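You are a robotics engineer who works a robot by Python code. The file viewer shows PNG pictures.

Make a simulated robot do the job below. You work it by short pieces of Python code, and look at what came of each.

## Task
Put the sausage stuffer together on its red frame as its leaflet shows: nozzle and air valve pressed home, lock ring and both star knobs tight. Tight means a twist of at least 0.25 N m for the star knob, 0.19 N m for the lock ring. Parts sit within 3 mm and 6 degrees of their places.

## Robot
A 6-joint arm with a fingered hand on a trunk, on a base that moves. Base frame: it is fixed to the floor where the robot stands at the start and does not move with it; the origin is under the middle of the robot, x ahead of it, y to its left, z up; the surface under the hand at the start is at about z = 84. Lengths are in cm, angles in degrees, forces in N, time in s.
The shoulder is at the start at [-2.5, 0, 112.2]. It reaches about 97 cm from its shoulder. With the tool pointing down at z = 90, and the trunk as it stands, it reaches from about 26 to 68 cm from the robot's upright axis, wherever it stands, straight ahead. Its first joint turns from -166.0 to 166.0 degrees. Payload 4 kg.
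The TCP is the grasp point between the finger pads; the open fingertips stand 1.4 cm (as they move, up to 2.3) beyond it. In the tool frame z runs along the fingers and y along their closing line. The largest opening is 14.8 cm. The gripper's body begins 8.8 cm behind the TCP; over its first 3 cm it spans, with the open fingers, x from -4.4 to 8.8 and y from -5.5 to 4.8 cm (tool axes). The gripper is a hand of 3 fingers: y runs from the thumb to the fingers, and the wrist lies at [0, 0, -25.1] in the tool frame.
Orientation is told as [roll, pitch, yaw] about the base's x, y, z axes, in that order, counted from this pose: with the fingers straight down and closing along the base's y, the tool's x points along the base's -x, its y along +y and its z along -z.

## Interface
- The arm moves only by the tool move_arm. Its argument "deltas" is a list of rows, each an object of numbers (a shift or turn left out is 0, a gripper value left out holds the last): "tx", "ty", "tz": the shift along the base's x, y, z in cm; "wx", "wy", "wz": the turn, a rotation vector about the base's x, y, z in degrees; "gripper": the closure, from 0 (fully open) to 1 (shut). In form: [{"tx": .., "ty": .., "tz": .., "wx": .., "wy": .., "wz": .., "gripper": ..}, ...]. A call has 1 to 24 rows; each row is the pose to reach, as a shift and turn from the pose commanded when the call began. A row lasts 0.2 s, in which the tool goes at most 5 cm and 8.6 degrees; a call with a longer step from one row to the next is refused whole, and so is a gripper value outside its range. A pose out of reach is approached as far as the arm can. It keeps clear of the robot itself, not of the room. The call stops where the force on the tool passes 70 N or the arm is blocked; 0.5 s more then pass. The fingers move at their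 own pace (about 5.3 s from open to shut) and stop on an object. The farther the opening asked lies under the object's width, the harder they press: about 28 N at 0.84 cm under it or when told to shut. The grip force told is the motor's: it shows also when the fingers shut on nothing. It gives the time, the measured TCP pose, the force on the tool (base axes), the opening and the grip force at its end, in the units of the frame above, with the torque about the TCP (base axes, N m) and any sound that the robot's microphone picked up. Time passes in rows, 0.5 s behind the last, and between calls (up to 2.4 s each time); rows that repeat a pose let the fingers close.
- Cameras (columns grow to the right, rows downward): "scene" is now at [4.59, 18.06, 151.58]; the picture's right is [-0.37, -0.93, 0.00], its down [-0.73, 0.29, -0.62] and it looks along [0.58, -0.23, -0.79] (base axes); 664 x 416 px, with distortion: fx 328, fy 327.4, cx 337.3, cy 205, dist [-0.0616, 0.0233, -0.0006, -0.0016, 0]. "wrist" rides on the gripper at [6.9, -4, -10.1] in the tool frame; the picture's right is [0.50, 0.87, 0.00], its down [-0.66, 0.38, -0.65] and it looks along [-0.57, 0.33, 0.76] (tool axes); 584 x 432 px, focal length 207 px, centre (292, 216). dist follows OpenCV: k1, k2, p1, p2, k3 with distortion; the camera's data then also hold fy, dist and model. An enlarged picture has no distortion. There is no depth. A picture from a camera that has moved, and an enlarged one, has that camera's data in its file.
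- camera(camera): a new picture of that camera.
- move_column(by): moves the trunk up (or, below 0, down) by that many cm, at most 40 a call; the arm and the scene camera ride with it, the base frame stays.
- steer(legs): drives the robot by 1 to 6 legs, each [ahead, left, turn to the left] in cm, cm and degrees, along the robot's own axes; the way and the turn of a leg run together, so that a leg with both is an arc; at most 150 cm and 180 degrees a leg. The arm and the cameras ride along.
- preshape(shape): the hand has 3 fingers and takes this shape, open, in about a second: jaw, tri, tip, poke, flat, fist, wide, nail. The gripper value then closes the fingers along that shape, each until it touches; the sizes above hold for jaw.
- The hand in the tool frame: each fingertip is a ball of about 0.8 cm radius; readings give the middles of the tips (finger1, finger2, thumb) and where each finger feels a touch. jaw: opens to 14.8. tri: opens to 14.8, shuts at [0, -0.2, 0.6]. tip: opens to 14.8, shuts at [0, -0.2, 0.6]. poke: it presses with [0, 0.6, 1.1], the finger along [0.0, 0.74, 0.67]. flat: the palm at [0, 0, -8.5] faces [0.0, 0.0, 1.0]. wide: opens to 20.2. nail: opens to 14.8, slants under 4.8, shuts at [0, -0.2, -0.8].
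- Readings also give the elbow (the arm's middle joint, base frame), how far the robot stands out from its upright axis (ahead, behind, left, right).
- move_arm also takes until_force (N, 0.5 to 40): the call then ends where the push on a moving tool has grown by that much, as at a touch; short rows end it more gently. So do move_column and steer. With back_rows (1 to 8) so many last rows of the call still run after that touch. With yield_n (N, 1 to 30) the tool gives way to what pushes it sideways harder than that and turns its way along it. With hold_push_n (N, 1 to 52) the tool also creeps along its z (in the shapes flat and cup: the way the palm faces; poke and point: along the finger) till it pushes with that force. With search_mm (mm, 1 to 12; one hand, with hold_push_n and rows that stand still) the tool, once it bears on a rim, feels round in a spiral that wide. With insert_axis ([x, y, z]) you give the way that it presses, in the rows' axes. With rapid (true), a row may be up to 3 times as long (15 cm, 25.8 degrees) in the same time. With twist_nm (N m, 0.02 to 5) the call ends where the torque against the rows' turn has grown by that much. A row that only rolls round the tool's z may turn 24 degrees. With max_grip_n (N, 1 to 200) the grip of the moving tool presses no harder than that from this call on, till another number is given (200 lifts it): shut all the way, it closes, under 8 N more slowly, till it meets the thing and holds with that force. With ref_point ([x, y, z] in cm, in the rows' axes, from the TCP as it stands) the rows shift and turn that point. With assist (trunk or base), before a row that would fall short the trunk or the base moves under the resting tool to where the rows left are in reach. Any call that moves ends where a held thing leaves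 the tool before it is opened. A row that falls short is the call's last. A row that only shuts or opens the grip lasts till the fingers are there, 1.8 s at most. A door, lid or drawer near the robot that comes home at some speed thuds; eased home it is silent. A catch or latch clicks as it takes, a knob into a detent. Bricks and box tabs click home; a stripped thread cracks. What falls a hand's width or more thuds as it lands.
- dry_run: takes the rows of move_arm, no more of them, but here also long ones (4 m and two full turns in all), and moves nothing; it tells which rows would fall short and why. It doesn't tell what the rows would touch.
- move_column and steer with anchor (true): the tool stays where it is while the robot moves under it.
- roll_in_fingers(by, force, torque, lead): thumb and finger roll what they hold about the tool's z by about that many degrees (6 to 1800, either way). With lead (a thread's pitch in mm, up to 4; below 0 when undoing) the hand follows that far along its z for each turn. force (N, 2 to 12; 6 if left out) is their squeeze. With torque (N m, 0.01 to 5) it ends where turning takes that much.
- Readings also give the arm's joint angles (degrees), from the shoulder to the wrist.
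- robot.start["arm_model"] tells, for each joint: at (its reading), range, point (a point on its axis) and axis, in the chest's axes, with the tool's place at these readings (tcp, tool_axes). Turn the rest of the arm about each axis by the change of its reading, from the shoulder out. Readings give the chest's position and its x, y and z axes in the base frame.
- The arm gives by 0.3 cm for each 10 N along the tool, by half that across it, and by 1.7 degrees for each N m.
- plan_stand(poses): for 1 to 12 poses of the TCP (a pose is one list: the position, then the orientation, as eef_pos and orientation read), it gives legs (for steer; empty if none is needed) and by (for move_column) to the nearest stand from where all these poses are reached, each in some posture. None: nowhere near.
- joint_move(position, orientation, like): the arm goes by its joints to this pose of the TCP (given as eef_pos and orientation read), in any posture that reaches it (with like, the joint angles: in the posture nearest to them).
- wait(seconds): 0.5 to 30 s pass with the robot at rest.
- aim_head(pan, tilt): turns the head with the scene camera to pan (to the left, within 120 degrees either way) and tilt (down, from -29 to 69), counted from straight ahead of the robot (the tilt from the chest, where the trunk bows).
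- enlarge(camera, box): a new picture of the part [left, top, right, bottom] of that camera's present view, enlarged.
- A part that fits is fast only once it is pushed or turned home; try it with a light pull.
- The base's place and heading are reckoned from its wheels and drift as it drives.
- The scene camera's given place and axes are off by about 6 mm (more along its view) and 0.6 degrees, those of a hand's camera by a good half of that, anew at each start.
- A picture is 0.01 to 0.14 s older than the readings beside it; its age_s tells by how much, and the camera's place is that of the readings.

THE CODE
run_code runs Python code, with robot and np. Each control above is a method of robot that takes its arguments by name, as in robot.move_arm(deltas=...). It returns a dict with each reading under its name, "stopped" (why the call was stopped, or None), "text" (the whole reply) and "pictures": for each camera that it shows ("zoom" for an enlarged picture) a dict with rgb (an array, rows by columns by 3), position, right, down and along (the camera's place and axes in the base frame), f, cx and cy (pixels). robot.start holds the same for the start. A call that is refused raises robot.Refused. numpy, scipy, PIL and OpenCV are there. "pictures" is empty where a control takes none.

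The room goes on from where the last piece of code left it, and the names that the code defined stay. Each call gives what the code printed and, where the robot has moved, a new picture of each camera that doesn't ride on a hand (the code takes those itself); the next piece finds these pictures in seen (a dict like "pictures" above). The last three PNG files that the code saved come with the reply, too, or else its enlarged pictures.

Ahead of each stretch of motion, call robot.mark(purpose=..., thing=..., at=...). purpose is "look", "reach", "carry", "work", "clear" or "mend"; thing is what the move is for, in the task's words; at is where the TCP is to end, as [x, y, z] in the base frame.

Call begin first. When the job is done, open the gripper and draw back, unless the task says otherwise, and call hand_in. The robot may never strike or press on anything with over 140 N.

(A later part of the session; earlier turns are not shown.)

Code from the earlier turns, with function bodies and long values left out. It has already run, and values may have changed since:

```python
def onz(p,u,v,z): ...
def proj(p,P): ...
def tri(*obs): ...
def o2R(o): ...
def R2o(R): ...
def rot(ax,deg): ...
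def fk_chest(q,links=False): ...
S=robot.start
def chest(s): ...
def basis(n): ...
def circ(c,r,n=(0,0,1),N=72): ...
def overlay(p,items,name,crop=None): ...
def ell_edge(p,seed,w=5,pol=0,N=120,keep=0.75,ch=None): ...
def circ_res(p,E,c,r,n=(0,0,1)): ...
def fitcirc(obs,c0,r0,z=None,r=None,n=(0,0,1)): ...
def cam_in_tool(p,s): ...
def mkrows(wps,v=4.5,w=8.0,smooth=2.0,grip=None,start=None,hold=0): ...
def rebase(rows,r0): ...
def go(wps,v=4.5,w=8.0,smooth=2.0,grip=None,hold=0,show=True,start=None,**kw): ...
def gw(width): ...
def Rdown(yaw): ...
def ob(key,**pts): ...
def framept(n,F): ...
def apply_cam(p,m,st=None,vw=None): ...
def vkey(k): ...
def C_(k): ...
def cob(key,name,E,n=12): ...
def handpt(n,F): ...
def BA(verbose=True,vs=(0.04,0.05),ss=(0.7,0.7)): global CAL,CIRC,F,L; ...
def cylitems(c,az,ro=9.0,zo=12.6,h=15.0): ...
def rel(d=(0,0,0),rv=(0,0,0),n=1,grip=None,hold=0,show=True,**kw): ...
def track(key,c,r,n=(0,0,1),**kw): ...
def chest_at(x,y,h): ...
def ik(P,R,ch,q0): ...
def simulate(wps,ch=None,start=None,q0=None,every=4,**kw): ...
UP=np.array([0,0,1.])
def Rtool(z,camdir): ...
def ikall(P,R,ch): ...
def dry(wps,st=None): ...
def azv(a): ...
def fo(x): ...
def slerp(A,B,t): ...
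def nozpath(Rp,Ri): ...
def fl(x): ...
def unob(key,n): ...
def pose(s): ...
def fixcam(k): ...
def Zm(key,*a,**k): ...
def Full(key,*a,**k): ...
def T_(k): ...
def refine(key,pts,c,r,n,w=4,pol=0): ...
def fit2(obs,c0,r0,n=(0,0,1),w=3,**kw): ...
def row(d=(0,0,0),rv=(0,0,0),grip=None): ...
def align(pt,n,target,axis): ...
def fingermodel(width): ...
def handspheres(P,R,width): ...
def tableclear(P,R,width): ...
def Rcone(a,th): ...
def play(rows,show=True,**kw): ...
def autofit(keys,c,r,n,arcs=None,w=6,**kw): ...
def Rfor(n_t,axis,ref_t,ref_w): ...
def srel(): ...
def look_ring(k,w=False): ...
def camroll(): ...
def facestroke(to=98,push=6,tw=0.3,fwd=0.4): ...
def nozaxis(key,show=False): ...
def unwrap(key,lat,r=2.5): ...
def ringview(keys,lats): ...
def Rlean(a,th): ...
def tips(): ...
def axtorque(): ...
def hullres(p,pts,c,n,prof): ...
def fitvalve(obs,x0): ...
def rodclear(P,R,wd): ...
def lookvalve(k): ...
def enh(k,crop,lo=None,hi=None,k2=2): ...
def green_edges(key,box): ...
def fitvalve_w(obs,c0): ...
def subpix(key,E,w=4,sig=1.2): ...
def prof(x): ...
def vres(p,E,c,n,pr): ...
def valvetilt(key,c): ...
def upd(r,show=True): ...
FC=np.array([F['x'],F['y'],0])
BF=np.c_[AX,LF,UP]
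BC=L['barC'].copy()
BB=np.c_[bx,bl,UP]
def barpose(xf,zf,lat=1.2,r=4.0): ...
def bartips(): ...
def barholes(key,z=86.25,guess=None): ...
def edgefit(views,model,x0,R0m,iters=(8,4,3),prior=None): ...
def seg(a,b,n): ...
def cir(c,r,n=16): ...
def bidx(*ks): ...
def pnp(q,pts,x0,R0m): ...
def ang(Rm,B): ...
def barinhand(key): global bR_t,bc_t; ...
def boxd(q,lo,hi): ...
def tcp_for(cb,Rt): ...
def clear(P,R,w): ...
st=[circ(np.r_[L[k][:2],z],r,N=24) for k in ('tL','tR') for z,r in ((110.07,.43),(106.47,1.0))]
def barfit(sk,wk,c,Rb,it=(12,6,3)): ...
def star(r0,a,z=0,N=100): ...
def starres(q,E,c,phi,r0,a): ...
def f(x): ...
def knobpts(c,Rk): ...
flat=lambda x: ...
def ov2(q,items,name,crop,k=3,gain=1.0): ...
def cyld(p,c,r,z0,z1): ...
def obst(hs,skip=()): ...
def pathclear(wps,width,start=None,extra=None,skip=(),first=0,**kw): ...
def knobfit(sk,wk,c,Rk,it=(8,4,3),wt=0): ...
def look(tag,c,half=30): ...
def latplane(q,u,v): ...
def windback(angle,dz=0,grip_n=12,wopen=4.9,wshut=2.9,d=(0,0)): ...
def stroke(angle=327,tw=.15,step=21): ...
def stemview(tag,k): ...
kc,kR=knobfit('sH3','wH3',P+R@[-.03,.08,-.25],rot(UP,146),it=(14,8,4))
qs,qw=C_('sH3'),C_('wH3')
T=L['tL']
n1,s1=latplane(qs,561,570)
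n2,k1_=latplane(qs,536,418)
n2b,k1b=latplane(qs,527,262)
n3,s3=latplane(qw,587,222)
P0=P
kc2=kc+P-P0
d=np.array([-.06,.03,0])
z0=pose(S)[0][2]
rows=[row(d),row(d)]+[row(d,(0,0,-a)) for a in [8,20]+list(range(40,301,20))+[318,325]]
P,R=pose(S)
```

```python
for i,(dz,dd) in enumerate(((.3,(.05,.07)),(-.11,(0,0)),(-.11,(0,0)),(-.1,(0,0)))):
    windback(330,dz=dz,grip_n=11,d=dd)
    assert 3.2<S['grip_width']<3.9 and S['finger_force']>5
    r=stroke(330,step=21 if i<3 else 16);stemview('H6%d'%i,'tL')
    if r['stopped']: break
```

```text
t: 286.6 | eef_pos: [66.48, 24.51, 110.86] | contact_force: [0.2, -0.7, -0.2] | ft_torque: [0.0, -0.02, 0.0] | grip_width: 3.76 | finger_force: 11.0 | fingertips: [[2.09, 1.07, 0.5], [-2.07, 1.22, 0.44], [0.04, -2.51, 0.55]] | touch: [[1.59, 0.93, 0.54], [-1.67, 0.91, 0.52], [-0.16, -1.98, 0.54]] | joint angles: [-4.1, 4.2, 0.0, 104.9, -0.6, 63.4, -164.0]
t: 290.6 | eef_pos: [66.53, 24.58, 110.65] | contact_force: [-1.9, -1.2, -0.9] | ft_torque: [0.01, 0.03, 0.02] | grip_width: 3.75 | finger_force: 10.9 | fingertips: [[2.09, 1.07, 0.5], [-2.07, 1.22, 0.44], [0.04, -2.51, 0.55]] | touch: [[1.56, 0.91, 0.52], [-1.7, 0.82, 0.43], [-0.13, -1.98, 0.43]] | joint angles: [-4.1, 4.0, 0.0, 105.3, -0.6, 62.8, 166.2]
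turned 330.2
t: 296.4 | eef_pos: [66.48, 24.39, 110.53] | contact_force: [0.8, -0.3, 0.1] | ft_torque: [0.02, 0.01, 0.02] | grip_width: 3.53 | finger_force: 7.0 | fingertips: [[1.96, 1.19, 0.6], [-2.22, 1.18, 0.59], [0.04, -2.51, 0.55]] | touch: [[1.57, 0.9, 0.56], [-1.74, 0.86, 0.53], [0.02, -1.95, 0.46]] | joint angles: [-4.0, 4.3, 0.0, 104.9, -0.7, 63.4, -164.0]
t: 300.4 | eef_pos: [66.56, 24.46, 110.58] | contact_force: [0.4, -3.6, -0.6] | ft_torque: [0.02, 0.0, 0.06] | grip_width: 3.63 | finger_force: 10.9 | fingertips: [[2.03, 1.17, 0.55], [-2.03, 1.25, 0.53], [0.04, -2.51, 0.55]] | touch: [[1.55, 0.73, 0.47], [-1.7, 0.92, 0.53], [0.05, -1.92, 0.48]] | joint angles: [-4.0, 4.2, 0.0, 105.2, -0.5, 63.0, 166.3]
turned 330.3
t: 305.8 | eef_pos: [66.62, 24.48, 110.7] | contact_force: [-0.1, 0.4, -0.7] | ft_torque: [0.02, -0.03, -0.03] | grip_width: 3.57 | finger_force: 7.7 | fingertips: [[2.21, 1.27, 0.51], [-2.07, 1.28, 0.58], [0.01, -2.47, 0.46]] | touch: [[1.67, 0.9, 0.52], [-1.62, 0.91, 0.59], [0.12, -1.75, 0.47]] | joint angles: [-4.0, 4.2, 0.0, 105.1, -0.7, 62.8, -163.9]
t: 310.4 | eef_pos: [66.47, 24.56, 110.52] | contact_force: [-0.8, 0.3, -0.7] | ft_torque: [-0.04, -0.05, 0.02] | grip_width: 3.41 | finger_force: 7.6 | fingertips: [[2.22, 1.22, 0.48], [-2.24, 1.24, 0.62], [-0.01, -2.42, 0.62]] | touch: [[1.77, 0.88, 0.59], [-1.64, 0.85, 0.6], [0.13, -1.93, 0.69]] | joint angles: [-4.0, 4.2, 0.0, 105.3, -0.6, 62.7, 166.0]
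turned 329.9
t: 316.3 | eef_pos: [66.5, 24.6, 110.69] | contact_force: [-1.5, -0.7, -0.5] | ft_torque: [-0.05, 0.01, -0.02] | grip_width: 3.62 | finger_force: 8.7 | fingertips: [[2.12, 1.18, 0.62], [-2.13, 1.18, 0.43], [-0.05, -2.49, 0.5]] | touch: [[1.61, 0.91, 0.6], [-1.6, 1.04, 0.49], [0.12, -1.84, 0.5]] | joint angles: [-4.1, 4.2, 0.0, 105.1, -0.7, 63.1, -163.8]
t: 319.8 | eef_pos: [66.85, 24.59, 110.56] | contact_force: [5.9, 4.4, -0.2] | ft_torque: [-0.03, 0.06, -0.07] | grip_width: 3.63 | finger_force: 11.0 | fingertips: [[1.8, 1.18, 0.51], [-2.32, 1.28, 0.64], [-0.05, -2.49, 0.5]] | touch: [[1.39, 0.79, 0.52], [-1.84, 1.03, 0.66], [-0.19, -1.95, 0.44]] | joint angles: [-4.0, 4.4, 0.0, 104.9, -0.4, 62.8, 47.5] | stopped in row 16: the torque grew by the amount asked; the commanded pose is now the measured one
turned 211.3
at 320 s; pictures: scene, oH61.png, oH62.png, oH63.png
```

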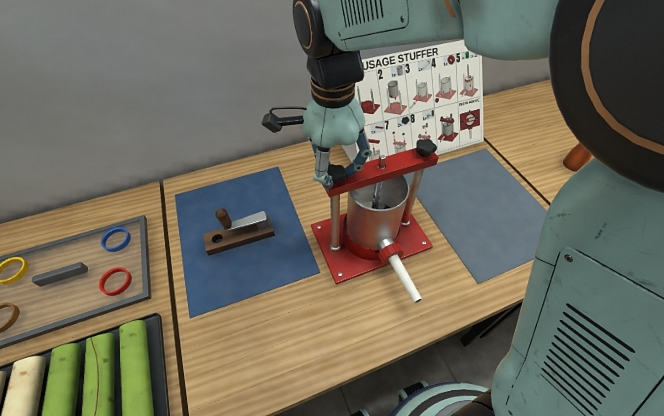

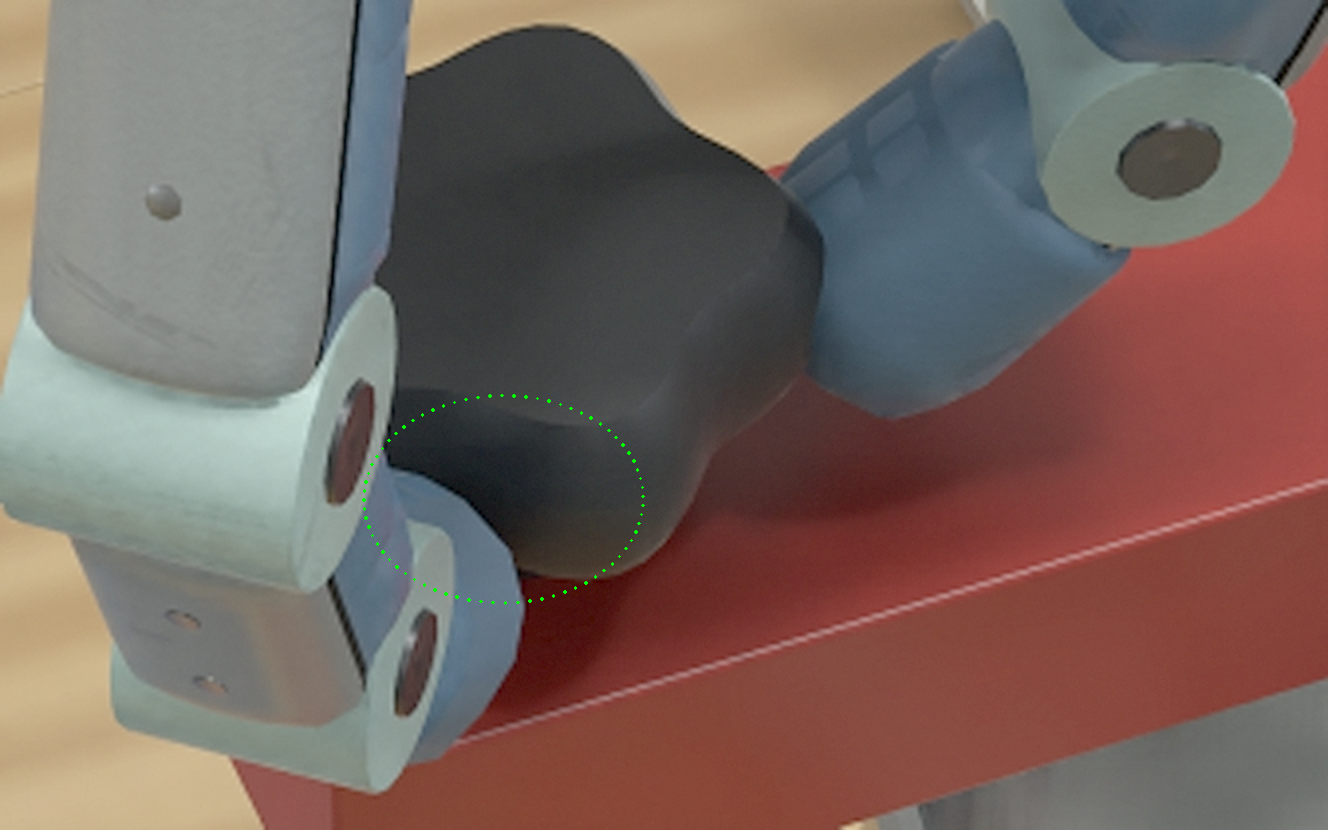

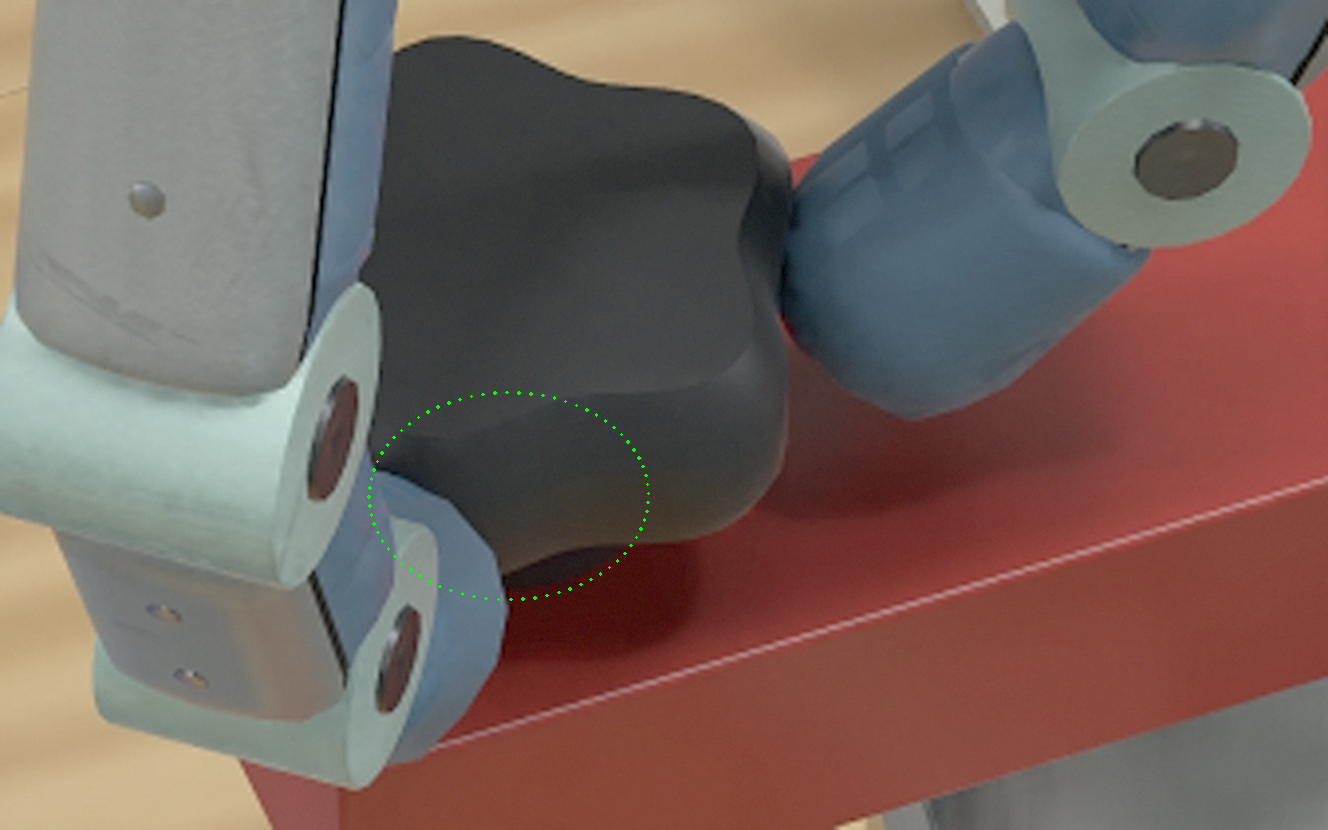

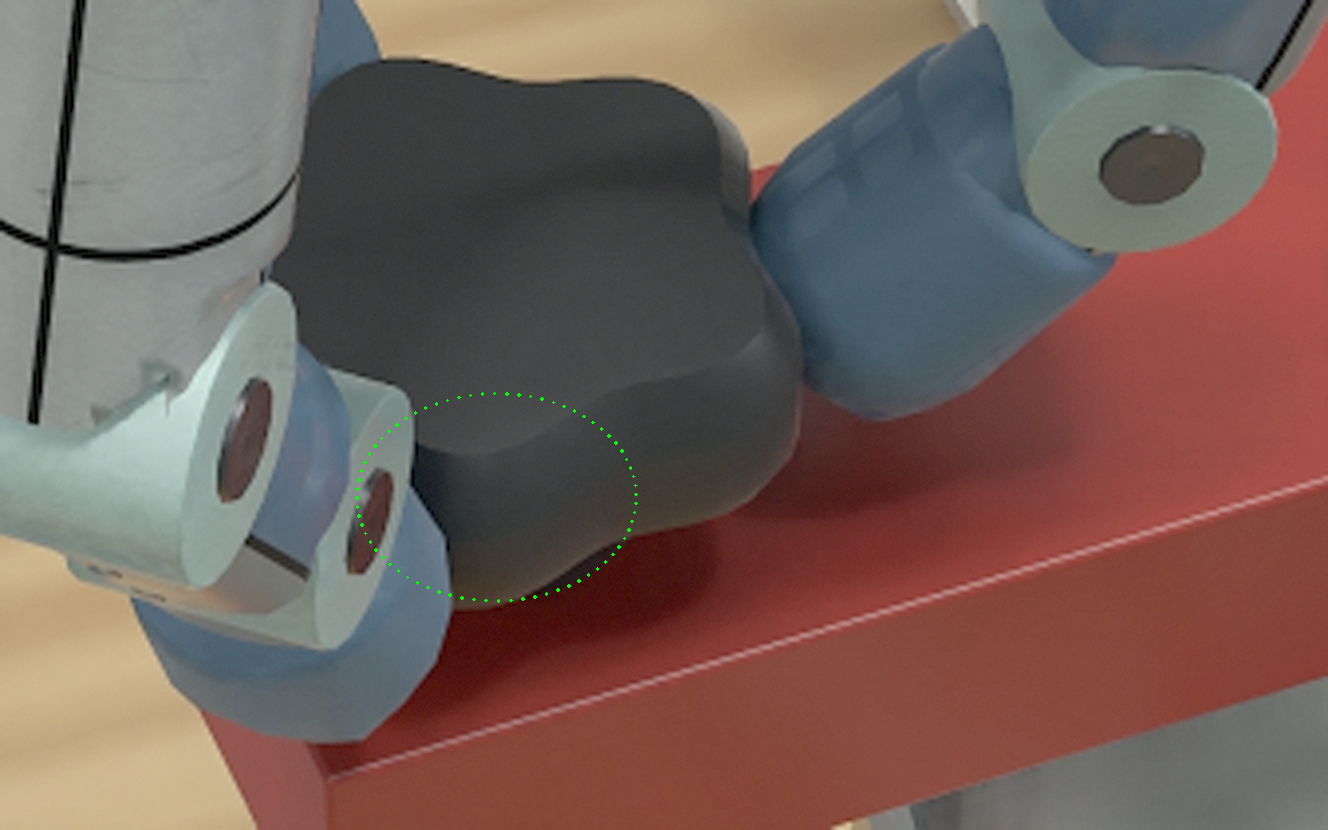

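```python
j0=S['joint angles'][6]
g=gw(2.7)
rows=[row(grip=g)]+[row((0,0,0),(0,0,-1.5*k),g) for k in range(1,24)]
upd(robot.move_arm(deltas=rows,twist_nm=0.39,max_grip_n=24));print('turned',S['joint angles'][6]-j0)
stemview('H9','tL')
ov2(C_('wH63'),[],'o1.png',(0,0,1168,864),k=.6,gain=1.6);ov2(C_('wH9'),[],'o2.png',(0,0,1168,864),k=.6,gain=1.6)
```

```text
t: 324.9 | eef_pos: [66.87, 24.57, 110.45] | contact_force: [2.5, -0.9, 0.0] | ft_torque: [0.02, 0.01, 0.4] | grip_width: 3.63 | finger_force: 23.5 | fingertips: [[1.8, 0.99, 0.46], [-2.11, 1.27, 0.5], [-0.05, -2.49, 0.5]] | touch: [[1.31, 0.78, 0.41], [-1.81, 0.96, 0.51], [-0.13, -2.01, 0.44]] | joint angles: [-4.1, 4.6, 0.0, 104.8, -0.5, 62.9, 63.4] | stopped in row 13: the torque grew by the amount asked; the commanded pose is now the measured one
turned 15.899999999999999
at 325 s; pictures: scene, oH9.png, o1.png, o2.png
```

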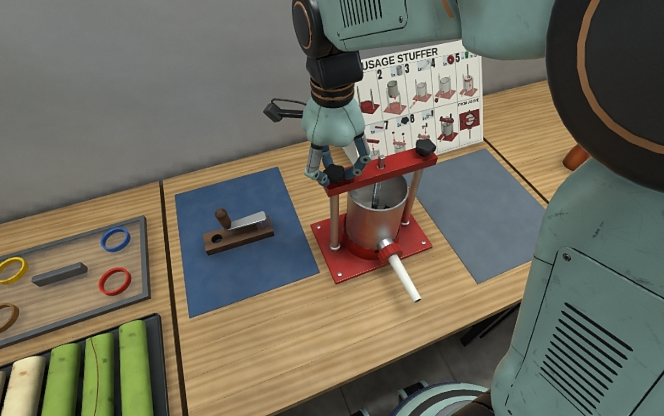

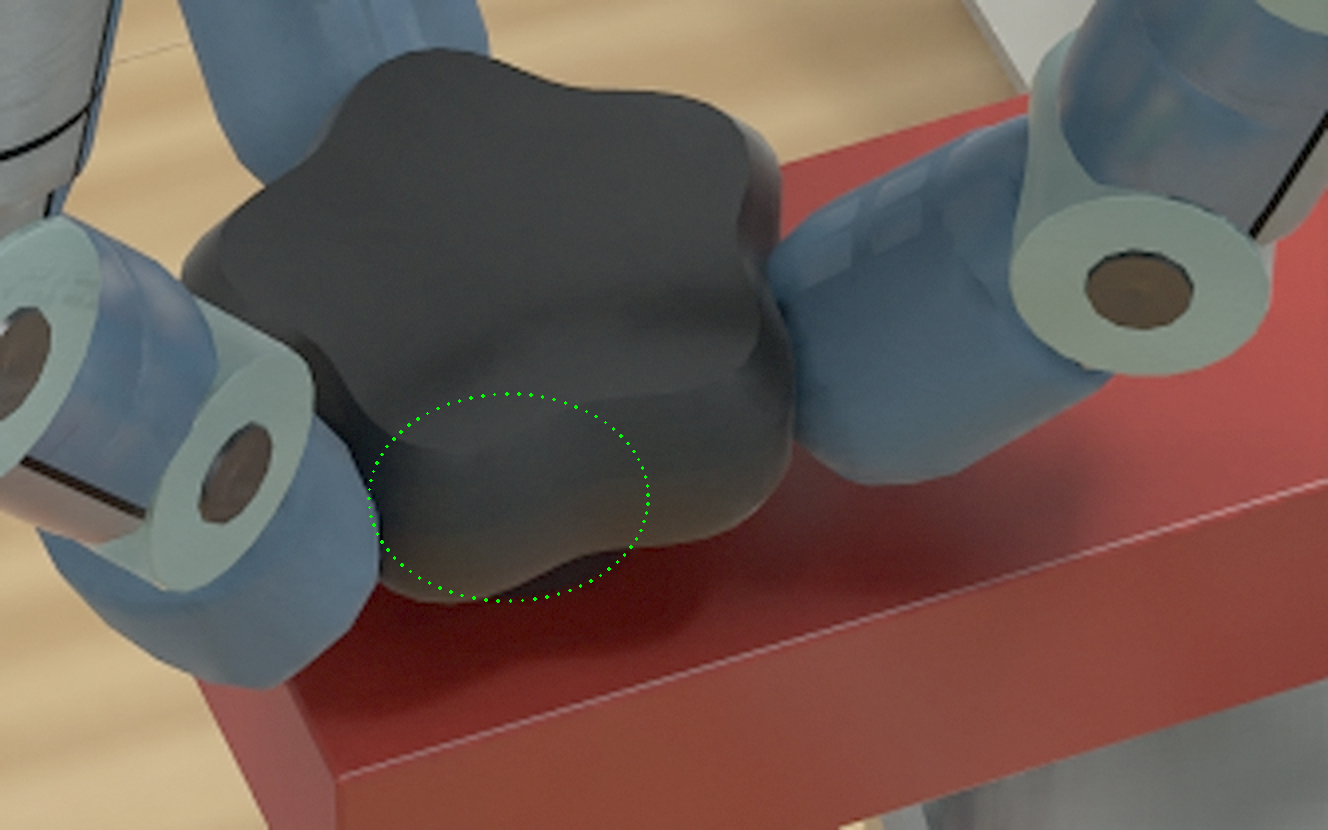

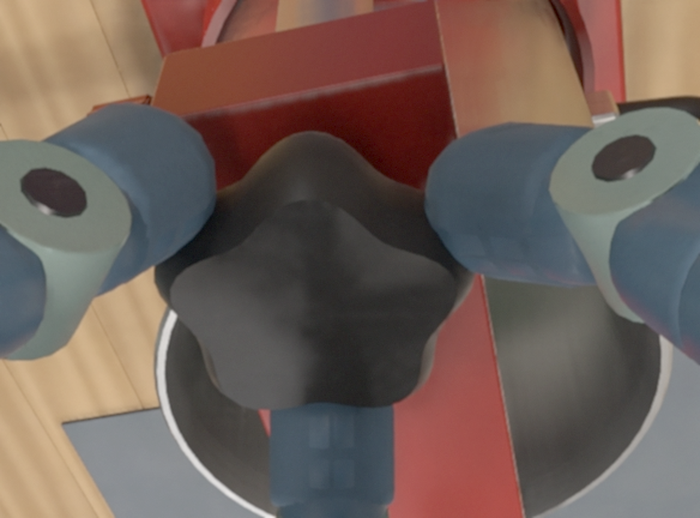

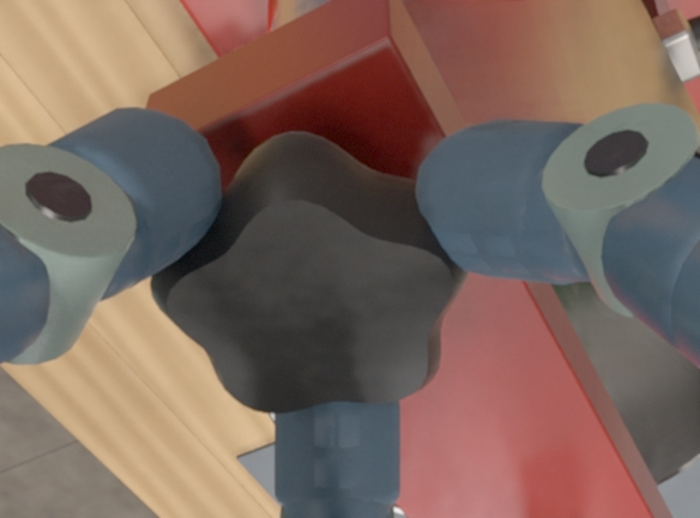

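```python
KN=['tR','tL']
sc=robot.camera(camera='scene')['pictures']['scene']
u,v=proj(sc,BC+BB@[-6,-1.5,4.5])[0];Zm('sI1',[u-36,v-22.5,u+36,v+22.5])
u,v=proj(sc,FC+[0,0,109.8])[0];Zm('sI2',[u-16,v-10,u+16,v+10])
Zm('sI3',[410,100,490,150])
```

```text
at 325 s; pictures: sI1.png, sI2.png, sI3.png
```

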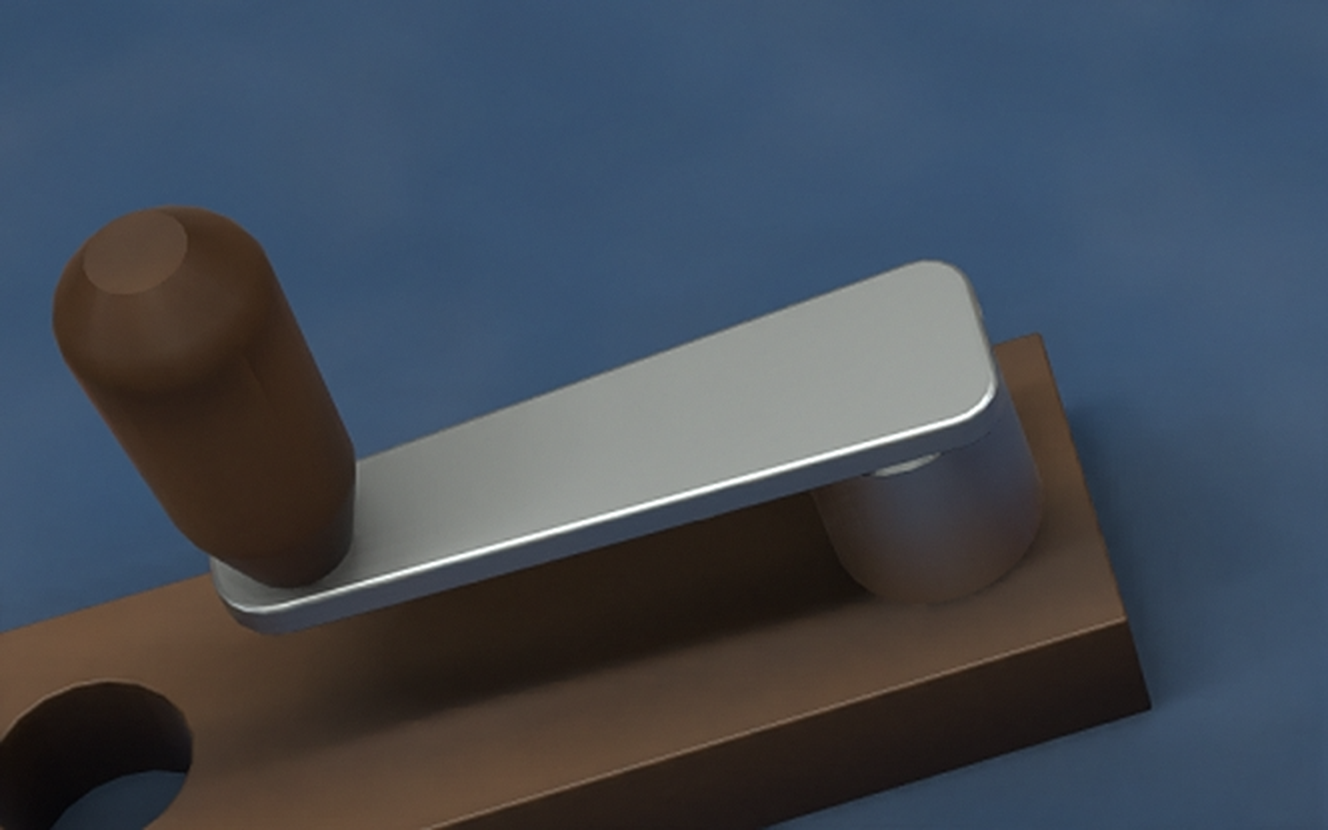

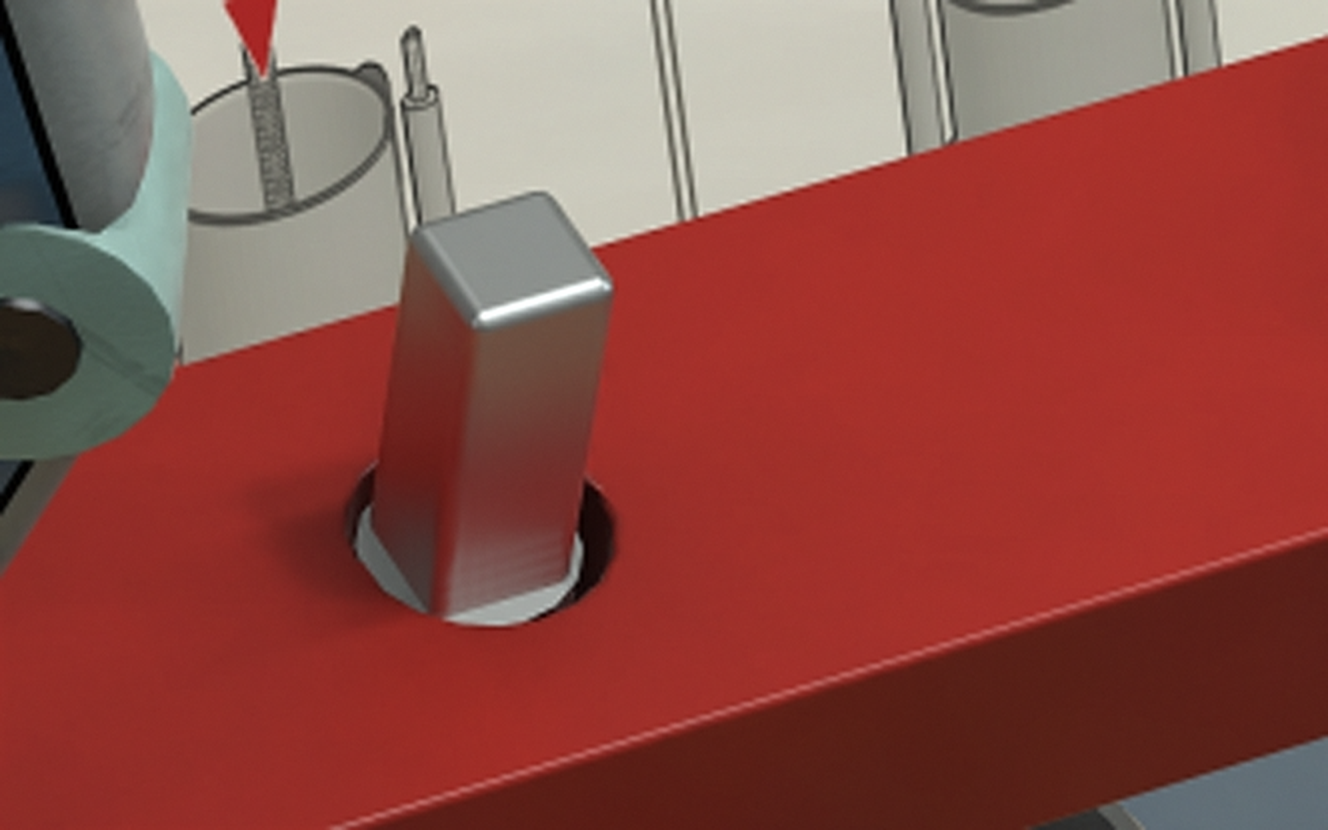

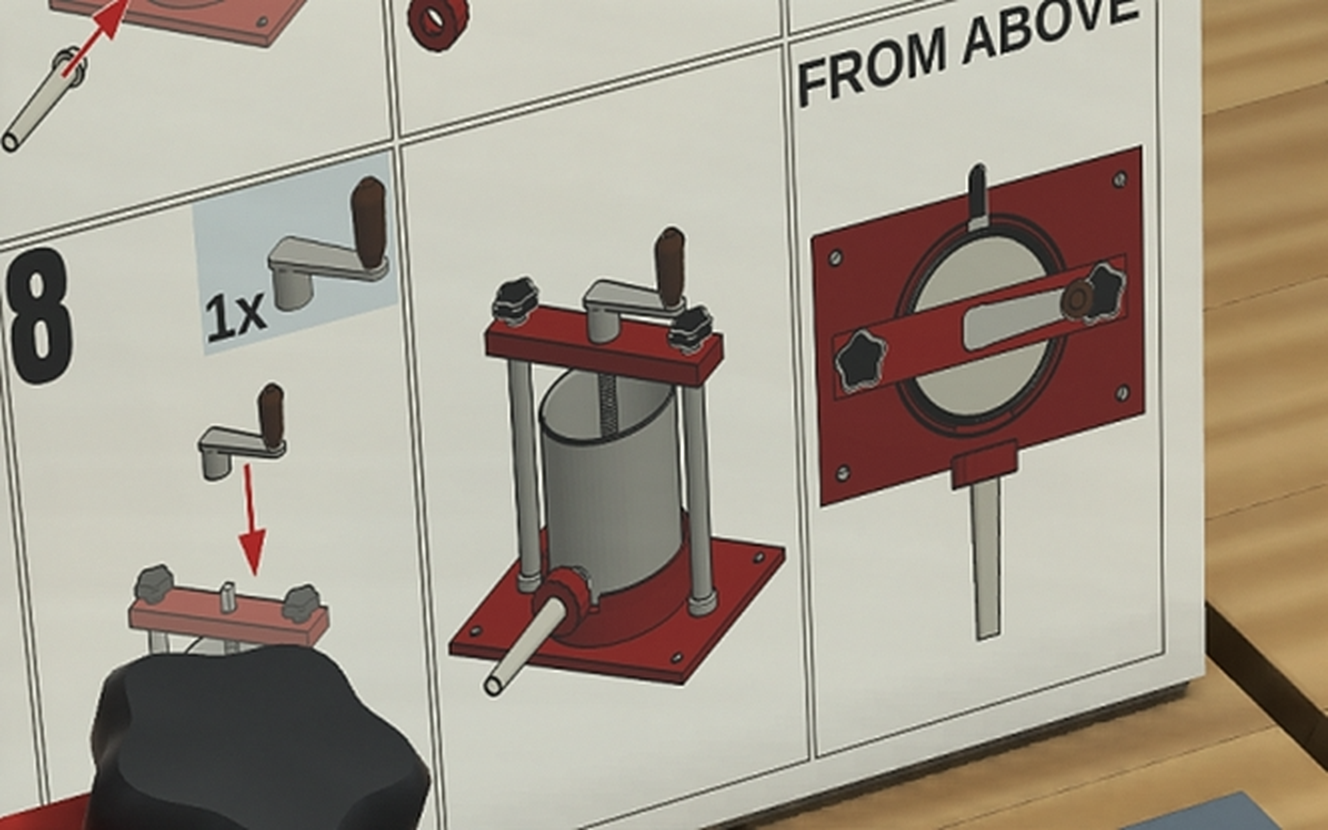

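```python
q=C_('sI2')
sq=np.array([onz(q,u,v,110.8) for u,v in [(425,231),(541,198),(595,277),(481,311)]]);print(((sq-FC)@BF).round(2),((sq.mean(0)-FC)@BF).round(2))
print([round(np.degrees(np.arctan2(*(sq[(i+1)%4]-sq[i])[1::-1]))%90-90,1) for i in range(4)])
sb=np.array([onz(q,u,v,108.55) for u,v in [(372,520),(436,619),(571,582)]]);print(((sb-FC)@BF).round(2),[round(np.degrees(np.arctan2(*(sb[i+1]-sb[i])[1::-1]))%90-90,1) for i in range(2)])
X,e=tri((q,510.5,254),(C_('wE8'),545,464));print('rod top',((X-FC)@BF).round(2),e)
q=C_('sI1')
hb,e=fitcirc([(q,np.array([(838,555),(870,590),(925,603),(985,588),(1030,548),(1041,500)],float))],BC+BB@[-6,-5.2,.15],1.3,z=86.37);print('hub',hb.round(2),((hb[:3]-BC)@BB).round(2),e)
HB=hb[:3].copy()
for z in (88.7,88.9,89.1,89.3): print(z,[round(np.linalg.norm((onz(q,u,v,z)-HB)[:2]),2) for u,v in [(880,474),(905,472),(935,458),(982,312)]])
for z in (89.5,89.7,89.95): print(z,[((onz(q,u,v,z)-HB)@BB)[:2].round(2).tolist() for u,v in [(360,458),(910,263),(270,612),(960,422),(970,285),(995,375),(211,560),(222,595)]])
print('grip',((L['crank']-HB)@BB).round(2),[((onz(q,136,251,z)-HB)@BB).round(2) for z in (95.8,96,96.2)])
ov2(C_('wG1'),[circ(HB,hb[3]),circ(HB+[0,0,2.7],hb[3])],'o1.png',(480,440,840,800),k=2.5,gain=1.3)
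ov2(C_('wH1'),[circ(HB,hb[3]),circ(HB+[0,0,2.7],hb[3])],'o2.png',(0,0,400,400),k=2.2,gain=1.3)
```

```text
[[  0.49   0.34 110.8 ]
 [  0.48  -0.44 110.8 ]
 [ -0.25  -0.43 110.8 ]
 [ -0.25   0.34 110.8 ]] [  0.12  -0.04 110.8 ]
[np.float64(-9.4), np.float64(-9.8), np.float64(-8.7), np.float64(-8.8)]
[[  0.35   0.52 108.55]
 [ -0.56   0.54 108.55]
 [ -0.59  -0.37 108.55]] [np.float64(-9.9), np.float64(-10.8)]
rod top [  0.07   0.   110.81] [0.05, 0.05]
hub [80.11 36.76 86.37  1.37] [-5.94 -5.23  0.12] 0.003231524600449731
88.7 [np.float64(0.94), np.float64(0.9), np.float64(0.82), np.float64(1.83)]
88.9 [np.float64(1.07), np.float64(1.05), np.float64(0.97), np.float64(1.72)]
89.1 [np.float64(1.2), np.float64(1.19), np.float64(1.12), np.float64(1.62)]
89.3 [np.float64(1.34), np.float64(1.34), np.float64(1.27), np.float64(1.53)]
89.5 [[1.37, 6.58], [1.74, -0.65], [-0.54, 8.07], [-0.98, -0.61], [1.1, -1.28], [-0.43, -1.21], [0.52, 8.61], [-0.06, 8.58]]
89.7 [[1.21, 6.56], [1.58, -0.65], [-0.69, 8.05], [-1.13, -0.61], [0.94, -1.28], [-0.58, -1.21], [0.37, 8.58], [-0.21, 8.55]]
89.95 [[1.01, 6.53], [1.38, -0.64], [-0.89, 8.02], [-1.32, -0.6], [0.74, -1.27], [-0.77, -1.2], [0.17, 8.55], [-0.41, 8.52]]
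grip [-0.03  7.82  9.64] [array([0.31, 7.8 , 9.43]), array([0.14, 7.78, 9.63]), array([-0.03,  7.75,  9.83])]
at 325 s; pictures: o1.png, o2.png
```

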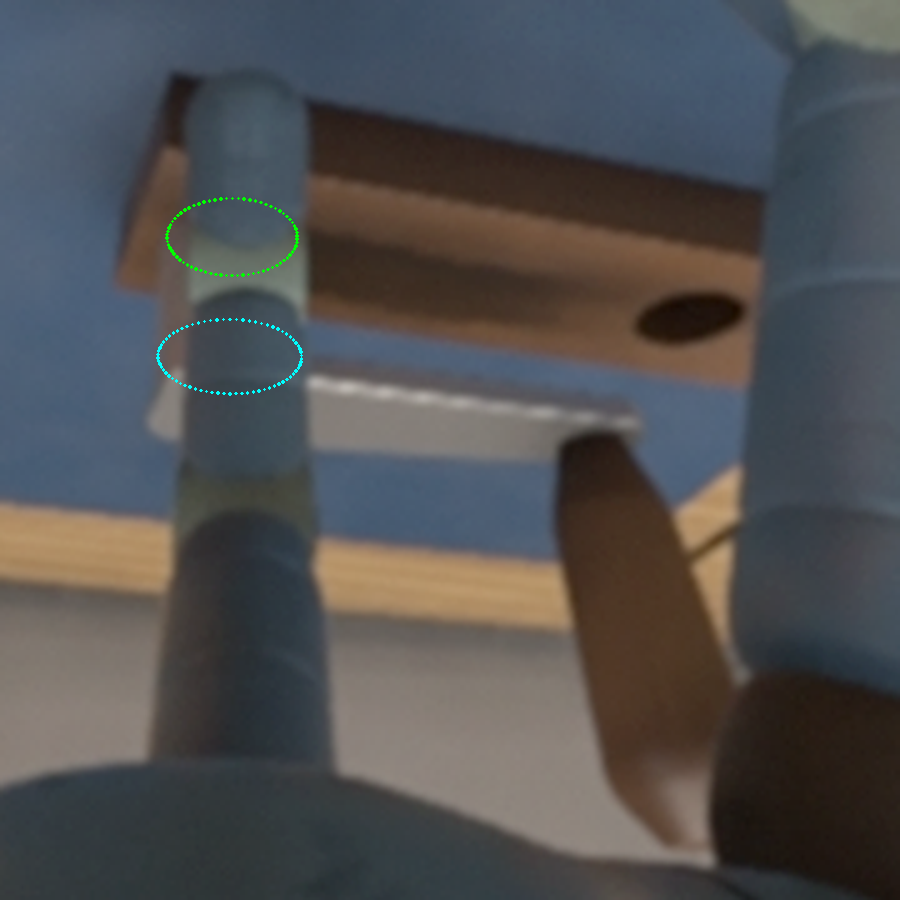

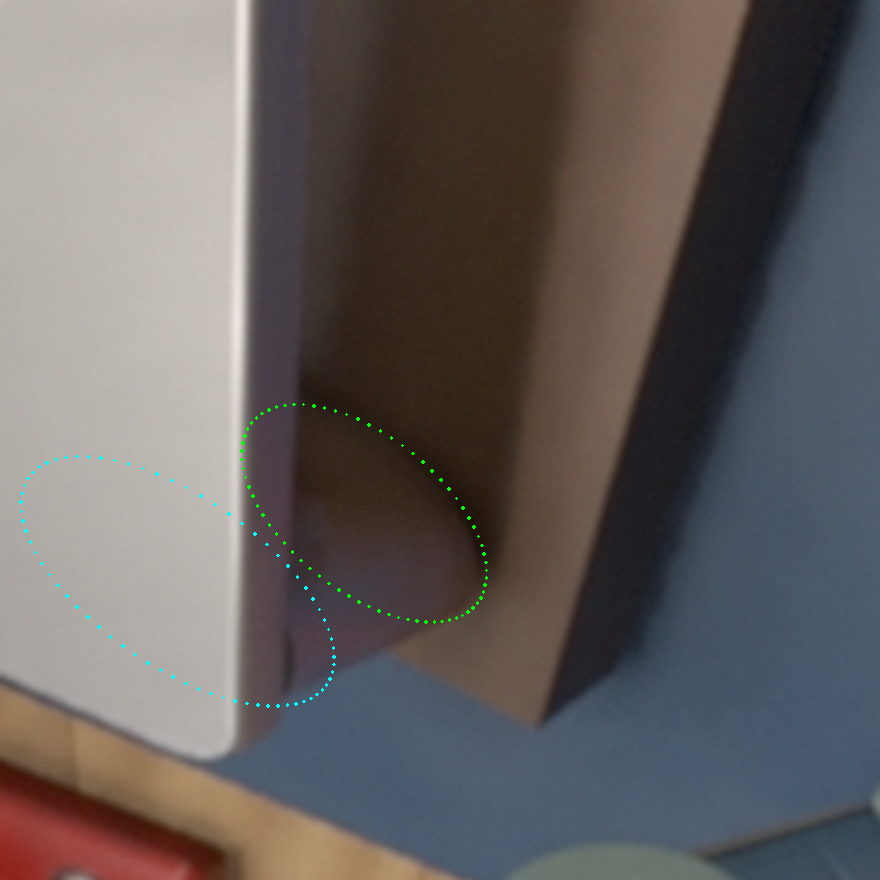

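```python
def seg(a,b,n): 
    a,b=np.array(a,float),np.array(b,float);return np.linspace(a,b,n),np.tile((b-a)/np.linalg.norm(b-a),(n,1))
def cseg(c,r,n=36):
    t=np.linspace(0,2*np.pi,n,endpoint=False);return np.array(c)+r*np.c_[np.cos(t),np.sin(t),0*t],np.c_[-np.sin(t),np.cos(t),0*t]
parts=[seg((-.6,1.36,3.58),(6.3,1.0,3.58),16),seg((-.6,-1.36,3.58),(6.3,-1.0,3.58),16),seg((-1.25,-.7,3.58),(-1.25,.7,3.58),5),cseg((7.8,0,9.72),.55,16),cseg((0,0,0),1.38),cseg((0,0,3.0),1.38)]
CRK=(np.vstack([p[0] for p in parts]),np.vstack([p[1] for p in parts]))
azc=81.2;cR=rot(UP,azc)
ov2(C_('sI1'),[CRK[0]@cR.T+HB],'o1.png',(0,0,1328,830),k=1)
P,R=pose(S);y0=S['orientation'][2];print(y0)
yc=azc+180+90-360;Rc=Rdown(yc);Pg=HB+[0,0,2.15];Ph=HB+[0,0,6.3]
wps=[(P+[0,0,3.4],Rdown(y0+8)),((74,31.5,113.5),Rdown(y0+45)),(HB+[-.5,-.5,17],Rdown(yc-35)),(HB+[0,0,9.5],Rdown(yc-3)),(Ph,Rc)]
pathclear(wps,5.2,first=1,v=4.5,smooth=2);q=simulate(wps,every=3)
print(obst(handspheres(Pg,Rc,5.0)))
```

```text
-157.4
21 {'arm': (1.7, 20), 'blk': (4.9, 20), 'grip': (4.3, 18), 'bar': (3.0, 1), 'rod': (4.8, 1), 'cyl': (8.5, 1), 'posttL': (5.3, 1), 'studtL': (0.8, 1), 'posttR': (14.6, 1), 'studtR': (11.9, 1)}
0 [ 66.9  24.5 111.4] [ -4.   4. 104.  -1.  64.  61.] 0.0 wrist [ 67.  25. 136.] elbow [ 34.  27. 148.]
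3 [ 69.9  27.5 113.7] [-9.  7. 96. -1. 69. 44.] 0.0 wrist [ 70.  28. 139.] elbow [ 36.  27. 147.]
6 [ 74.1  31.6 113. ] [-13.  14.  87.  -2.  71.  25.] 0.0 wrist [ 74.  32. 138.] elbow [ 40.  28. 146.]
9 [ 76.2  33.3 109.6] [-15.  19.  85.  -2.  68.   3.] 0.0 wrist [ 76.  33. 135.] elbow [ 43.  29. 144.]
12 [ 78.1  35.  106. ] [-16.  24.  83.  -2.  65. -19.] 0.0 wrist [ 78.  35. 131.] elbow [ 46.  30. 142.]
15 [ 79.7  36.3 102. ] [-17.  29.  82.  -3.  62. -42.] 0.0 wrist [ 80.  36. 127.] elbow [ 48.  31. 140.]
18 [80.1 36.7 96. ] [-18.  34.  84.  -3.  55. -65.] 0.0 wrist [ 80.  37. 121.] elbow [ 50.  31. 138.]
20 [80.1 36.8 92.7] [-17.  37.  85.  -3.  51. -70.] 0.0 wrist [ 80.  37. 118.] elbow [ 51.  31. 137.]
rows 21 worst 0.0 max dq 7.8
{'arm': 0.5912368058177531, 'blk': 0.7483619096158707, 'grip': 2.9627892638394884, 'bar': 8.487451910604806, 'rod': 16.42158923721362, 'cyl': 10.841589237213618, 'posttL': 7.421943171630958, 'studtL': 10.00754741870663, 'posttR': 25.173257754114168, 'studtR': 25.47997500055219}
at 325 s; pictures: o1.png
```

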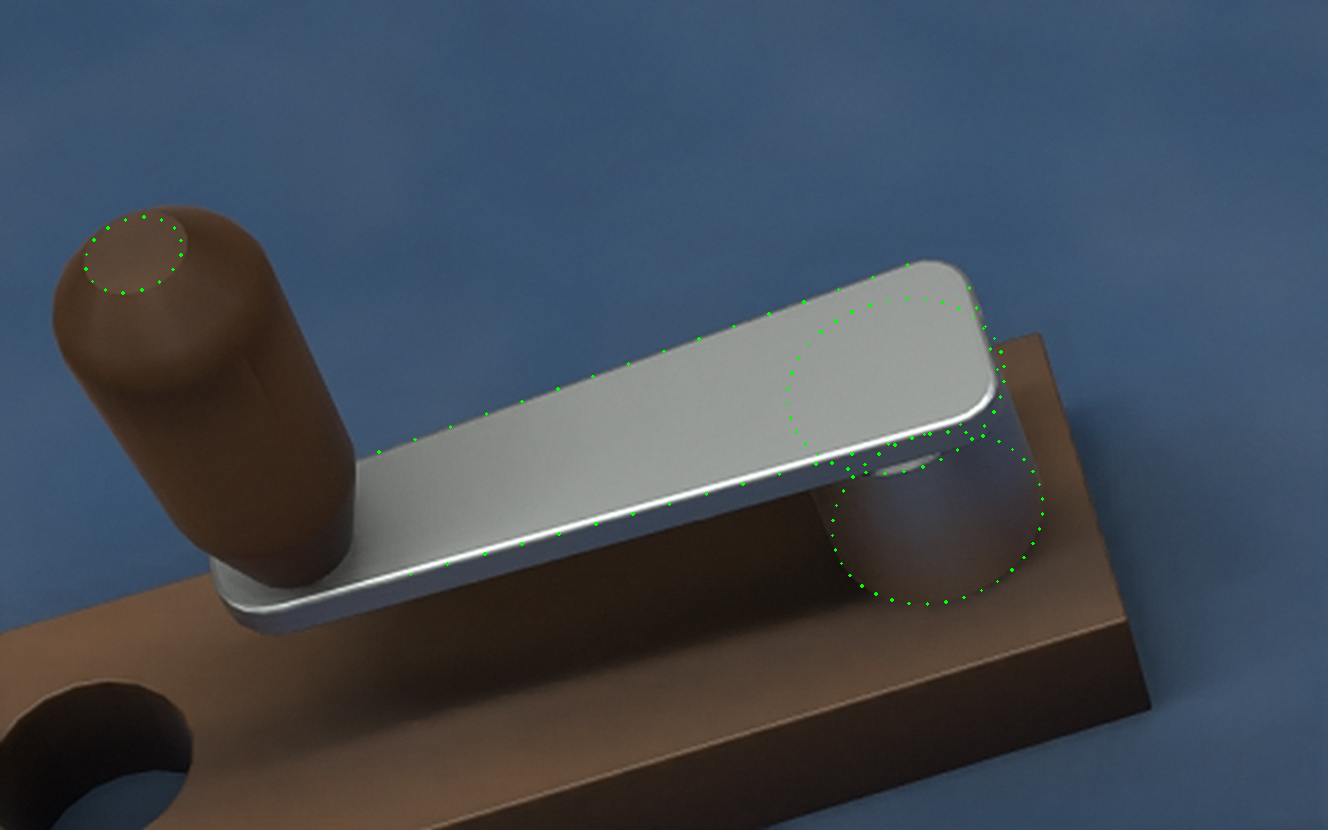

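```python
robot.mark(purpose='clear',thing='second star knob',at=P.round(2).tolist())
upd(robot.move_arm(deltas=[row(grip=gw(5.5))]))
assert S['grip_width']>5.1 and S['finger_force']<2
robot.mark(purpose='reach',thing='crank',at=Pg.round(2).tolist())
go(wps,grip=gw(5.5),hold=1)
Full('wI4',save=False)
sc=robot.camera(camera='scene')['pictures']['scene'];u,v=proj(sc,HB+[0,3,4])[0];Zm('sI4',[u-48,v-30,u+48,v+30],save=False)
overlay(C_('wI4'),[CRK[0]@cR.T+HB],'o1.png');overlay(C_('sI4'),[CRK[0]@cR.T+HB],'o2.png')
print(pose(S)[0]-Ph)
```

```text
t: 326.8 | eef_pos: [66.69, 24.49, 110.41] | contact_force: [0.8, -0.2, -0.3] | mean force: [0.66, -0.16, -0.04] | ft_torque: [-0.01, 0.01, -0.03] | grip_width: 5.78 | finger_force: 0.0 | fingertips: [[3.12, 1.78, 0.5], [-3.13, 1.7, 0.58], [0.0, -3.58, 0.55]] | joint angles: [-4.0, 4.6, 0.0, 105.0, -0.5, 62.8, 63.9]
t: 331.3 | eef_pos: [80.09, 36.7, 92.6] | contact_force: [-0.3, 1.3, -0.6] | ft_torque: [0.03, -0.01, 0.02] | grip_width: 5.78 | finger_force: 0.0 | fingertips: [[3.12, 1.78, 0.5], [-3.13, 1.7, 0.58], [0.0, -3.58, 0.55]] | joint angles: [-17.4, 36.6, 0.0, 84.8, -3.0, 51.4, -70.4]
[-0.019 -0.039 -0.004]
at 331 s; pictures: scene, o1.png, o2.png
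```

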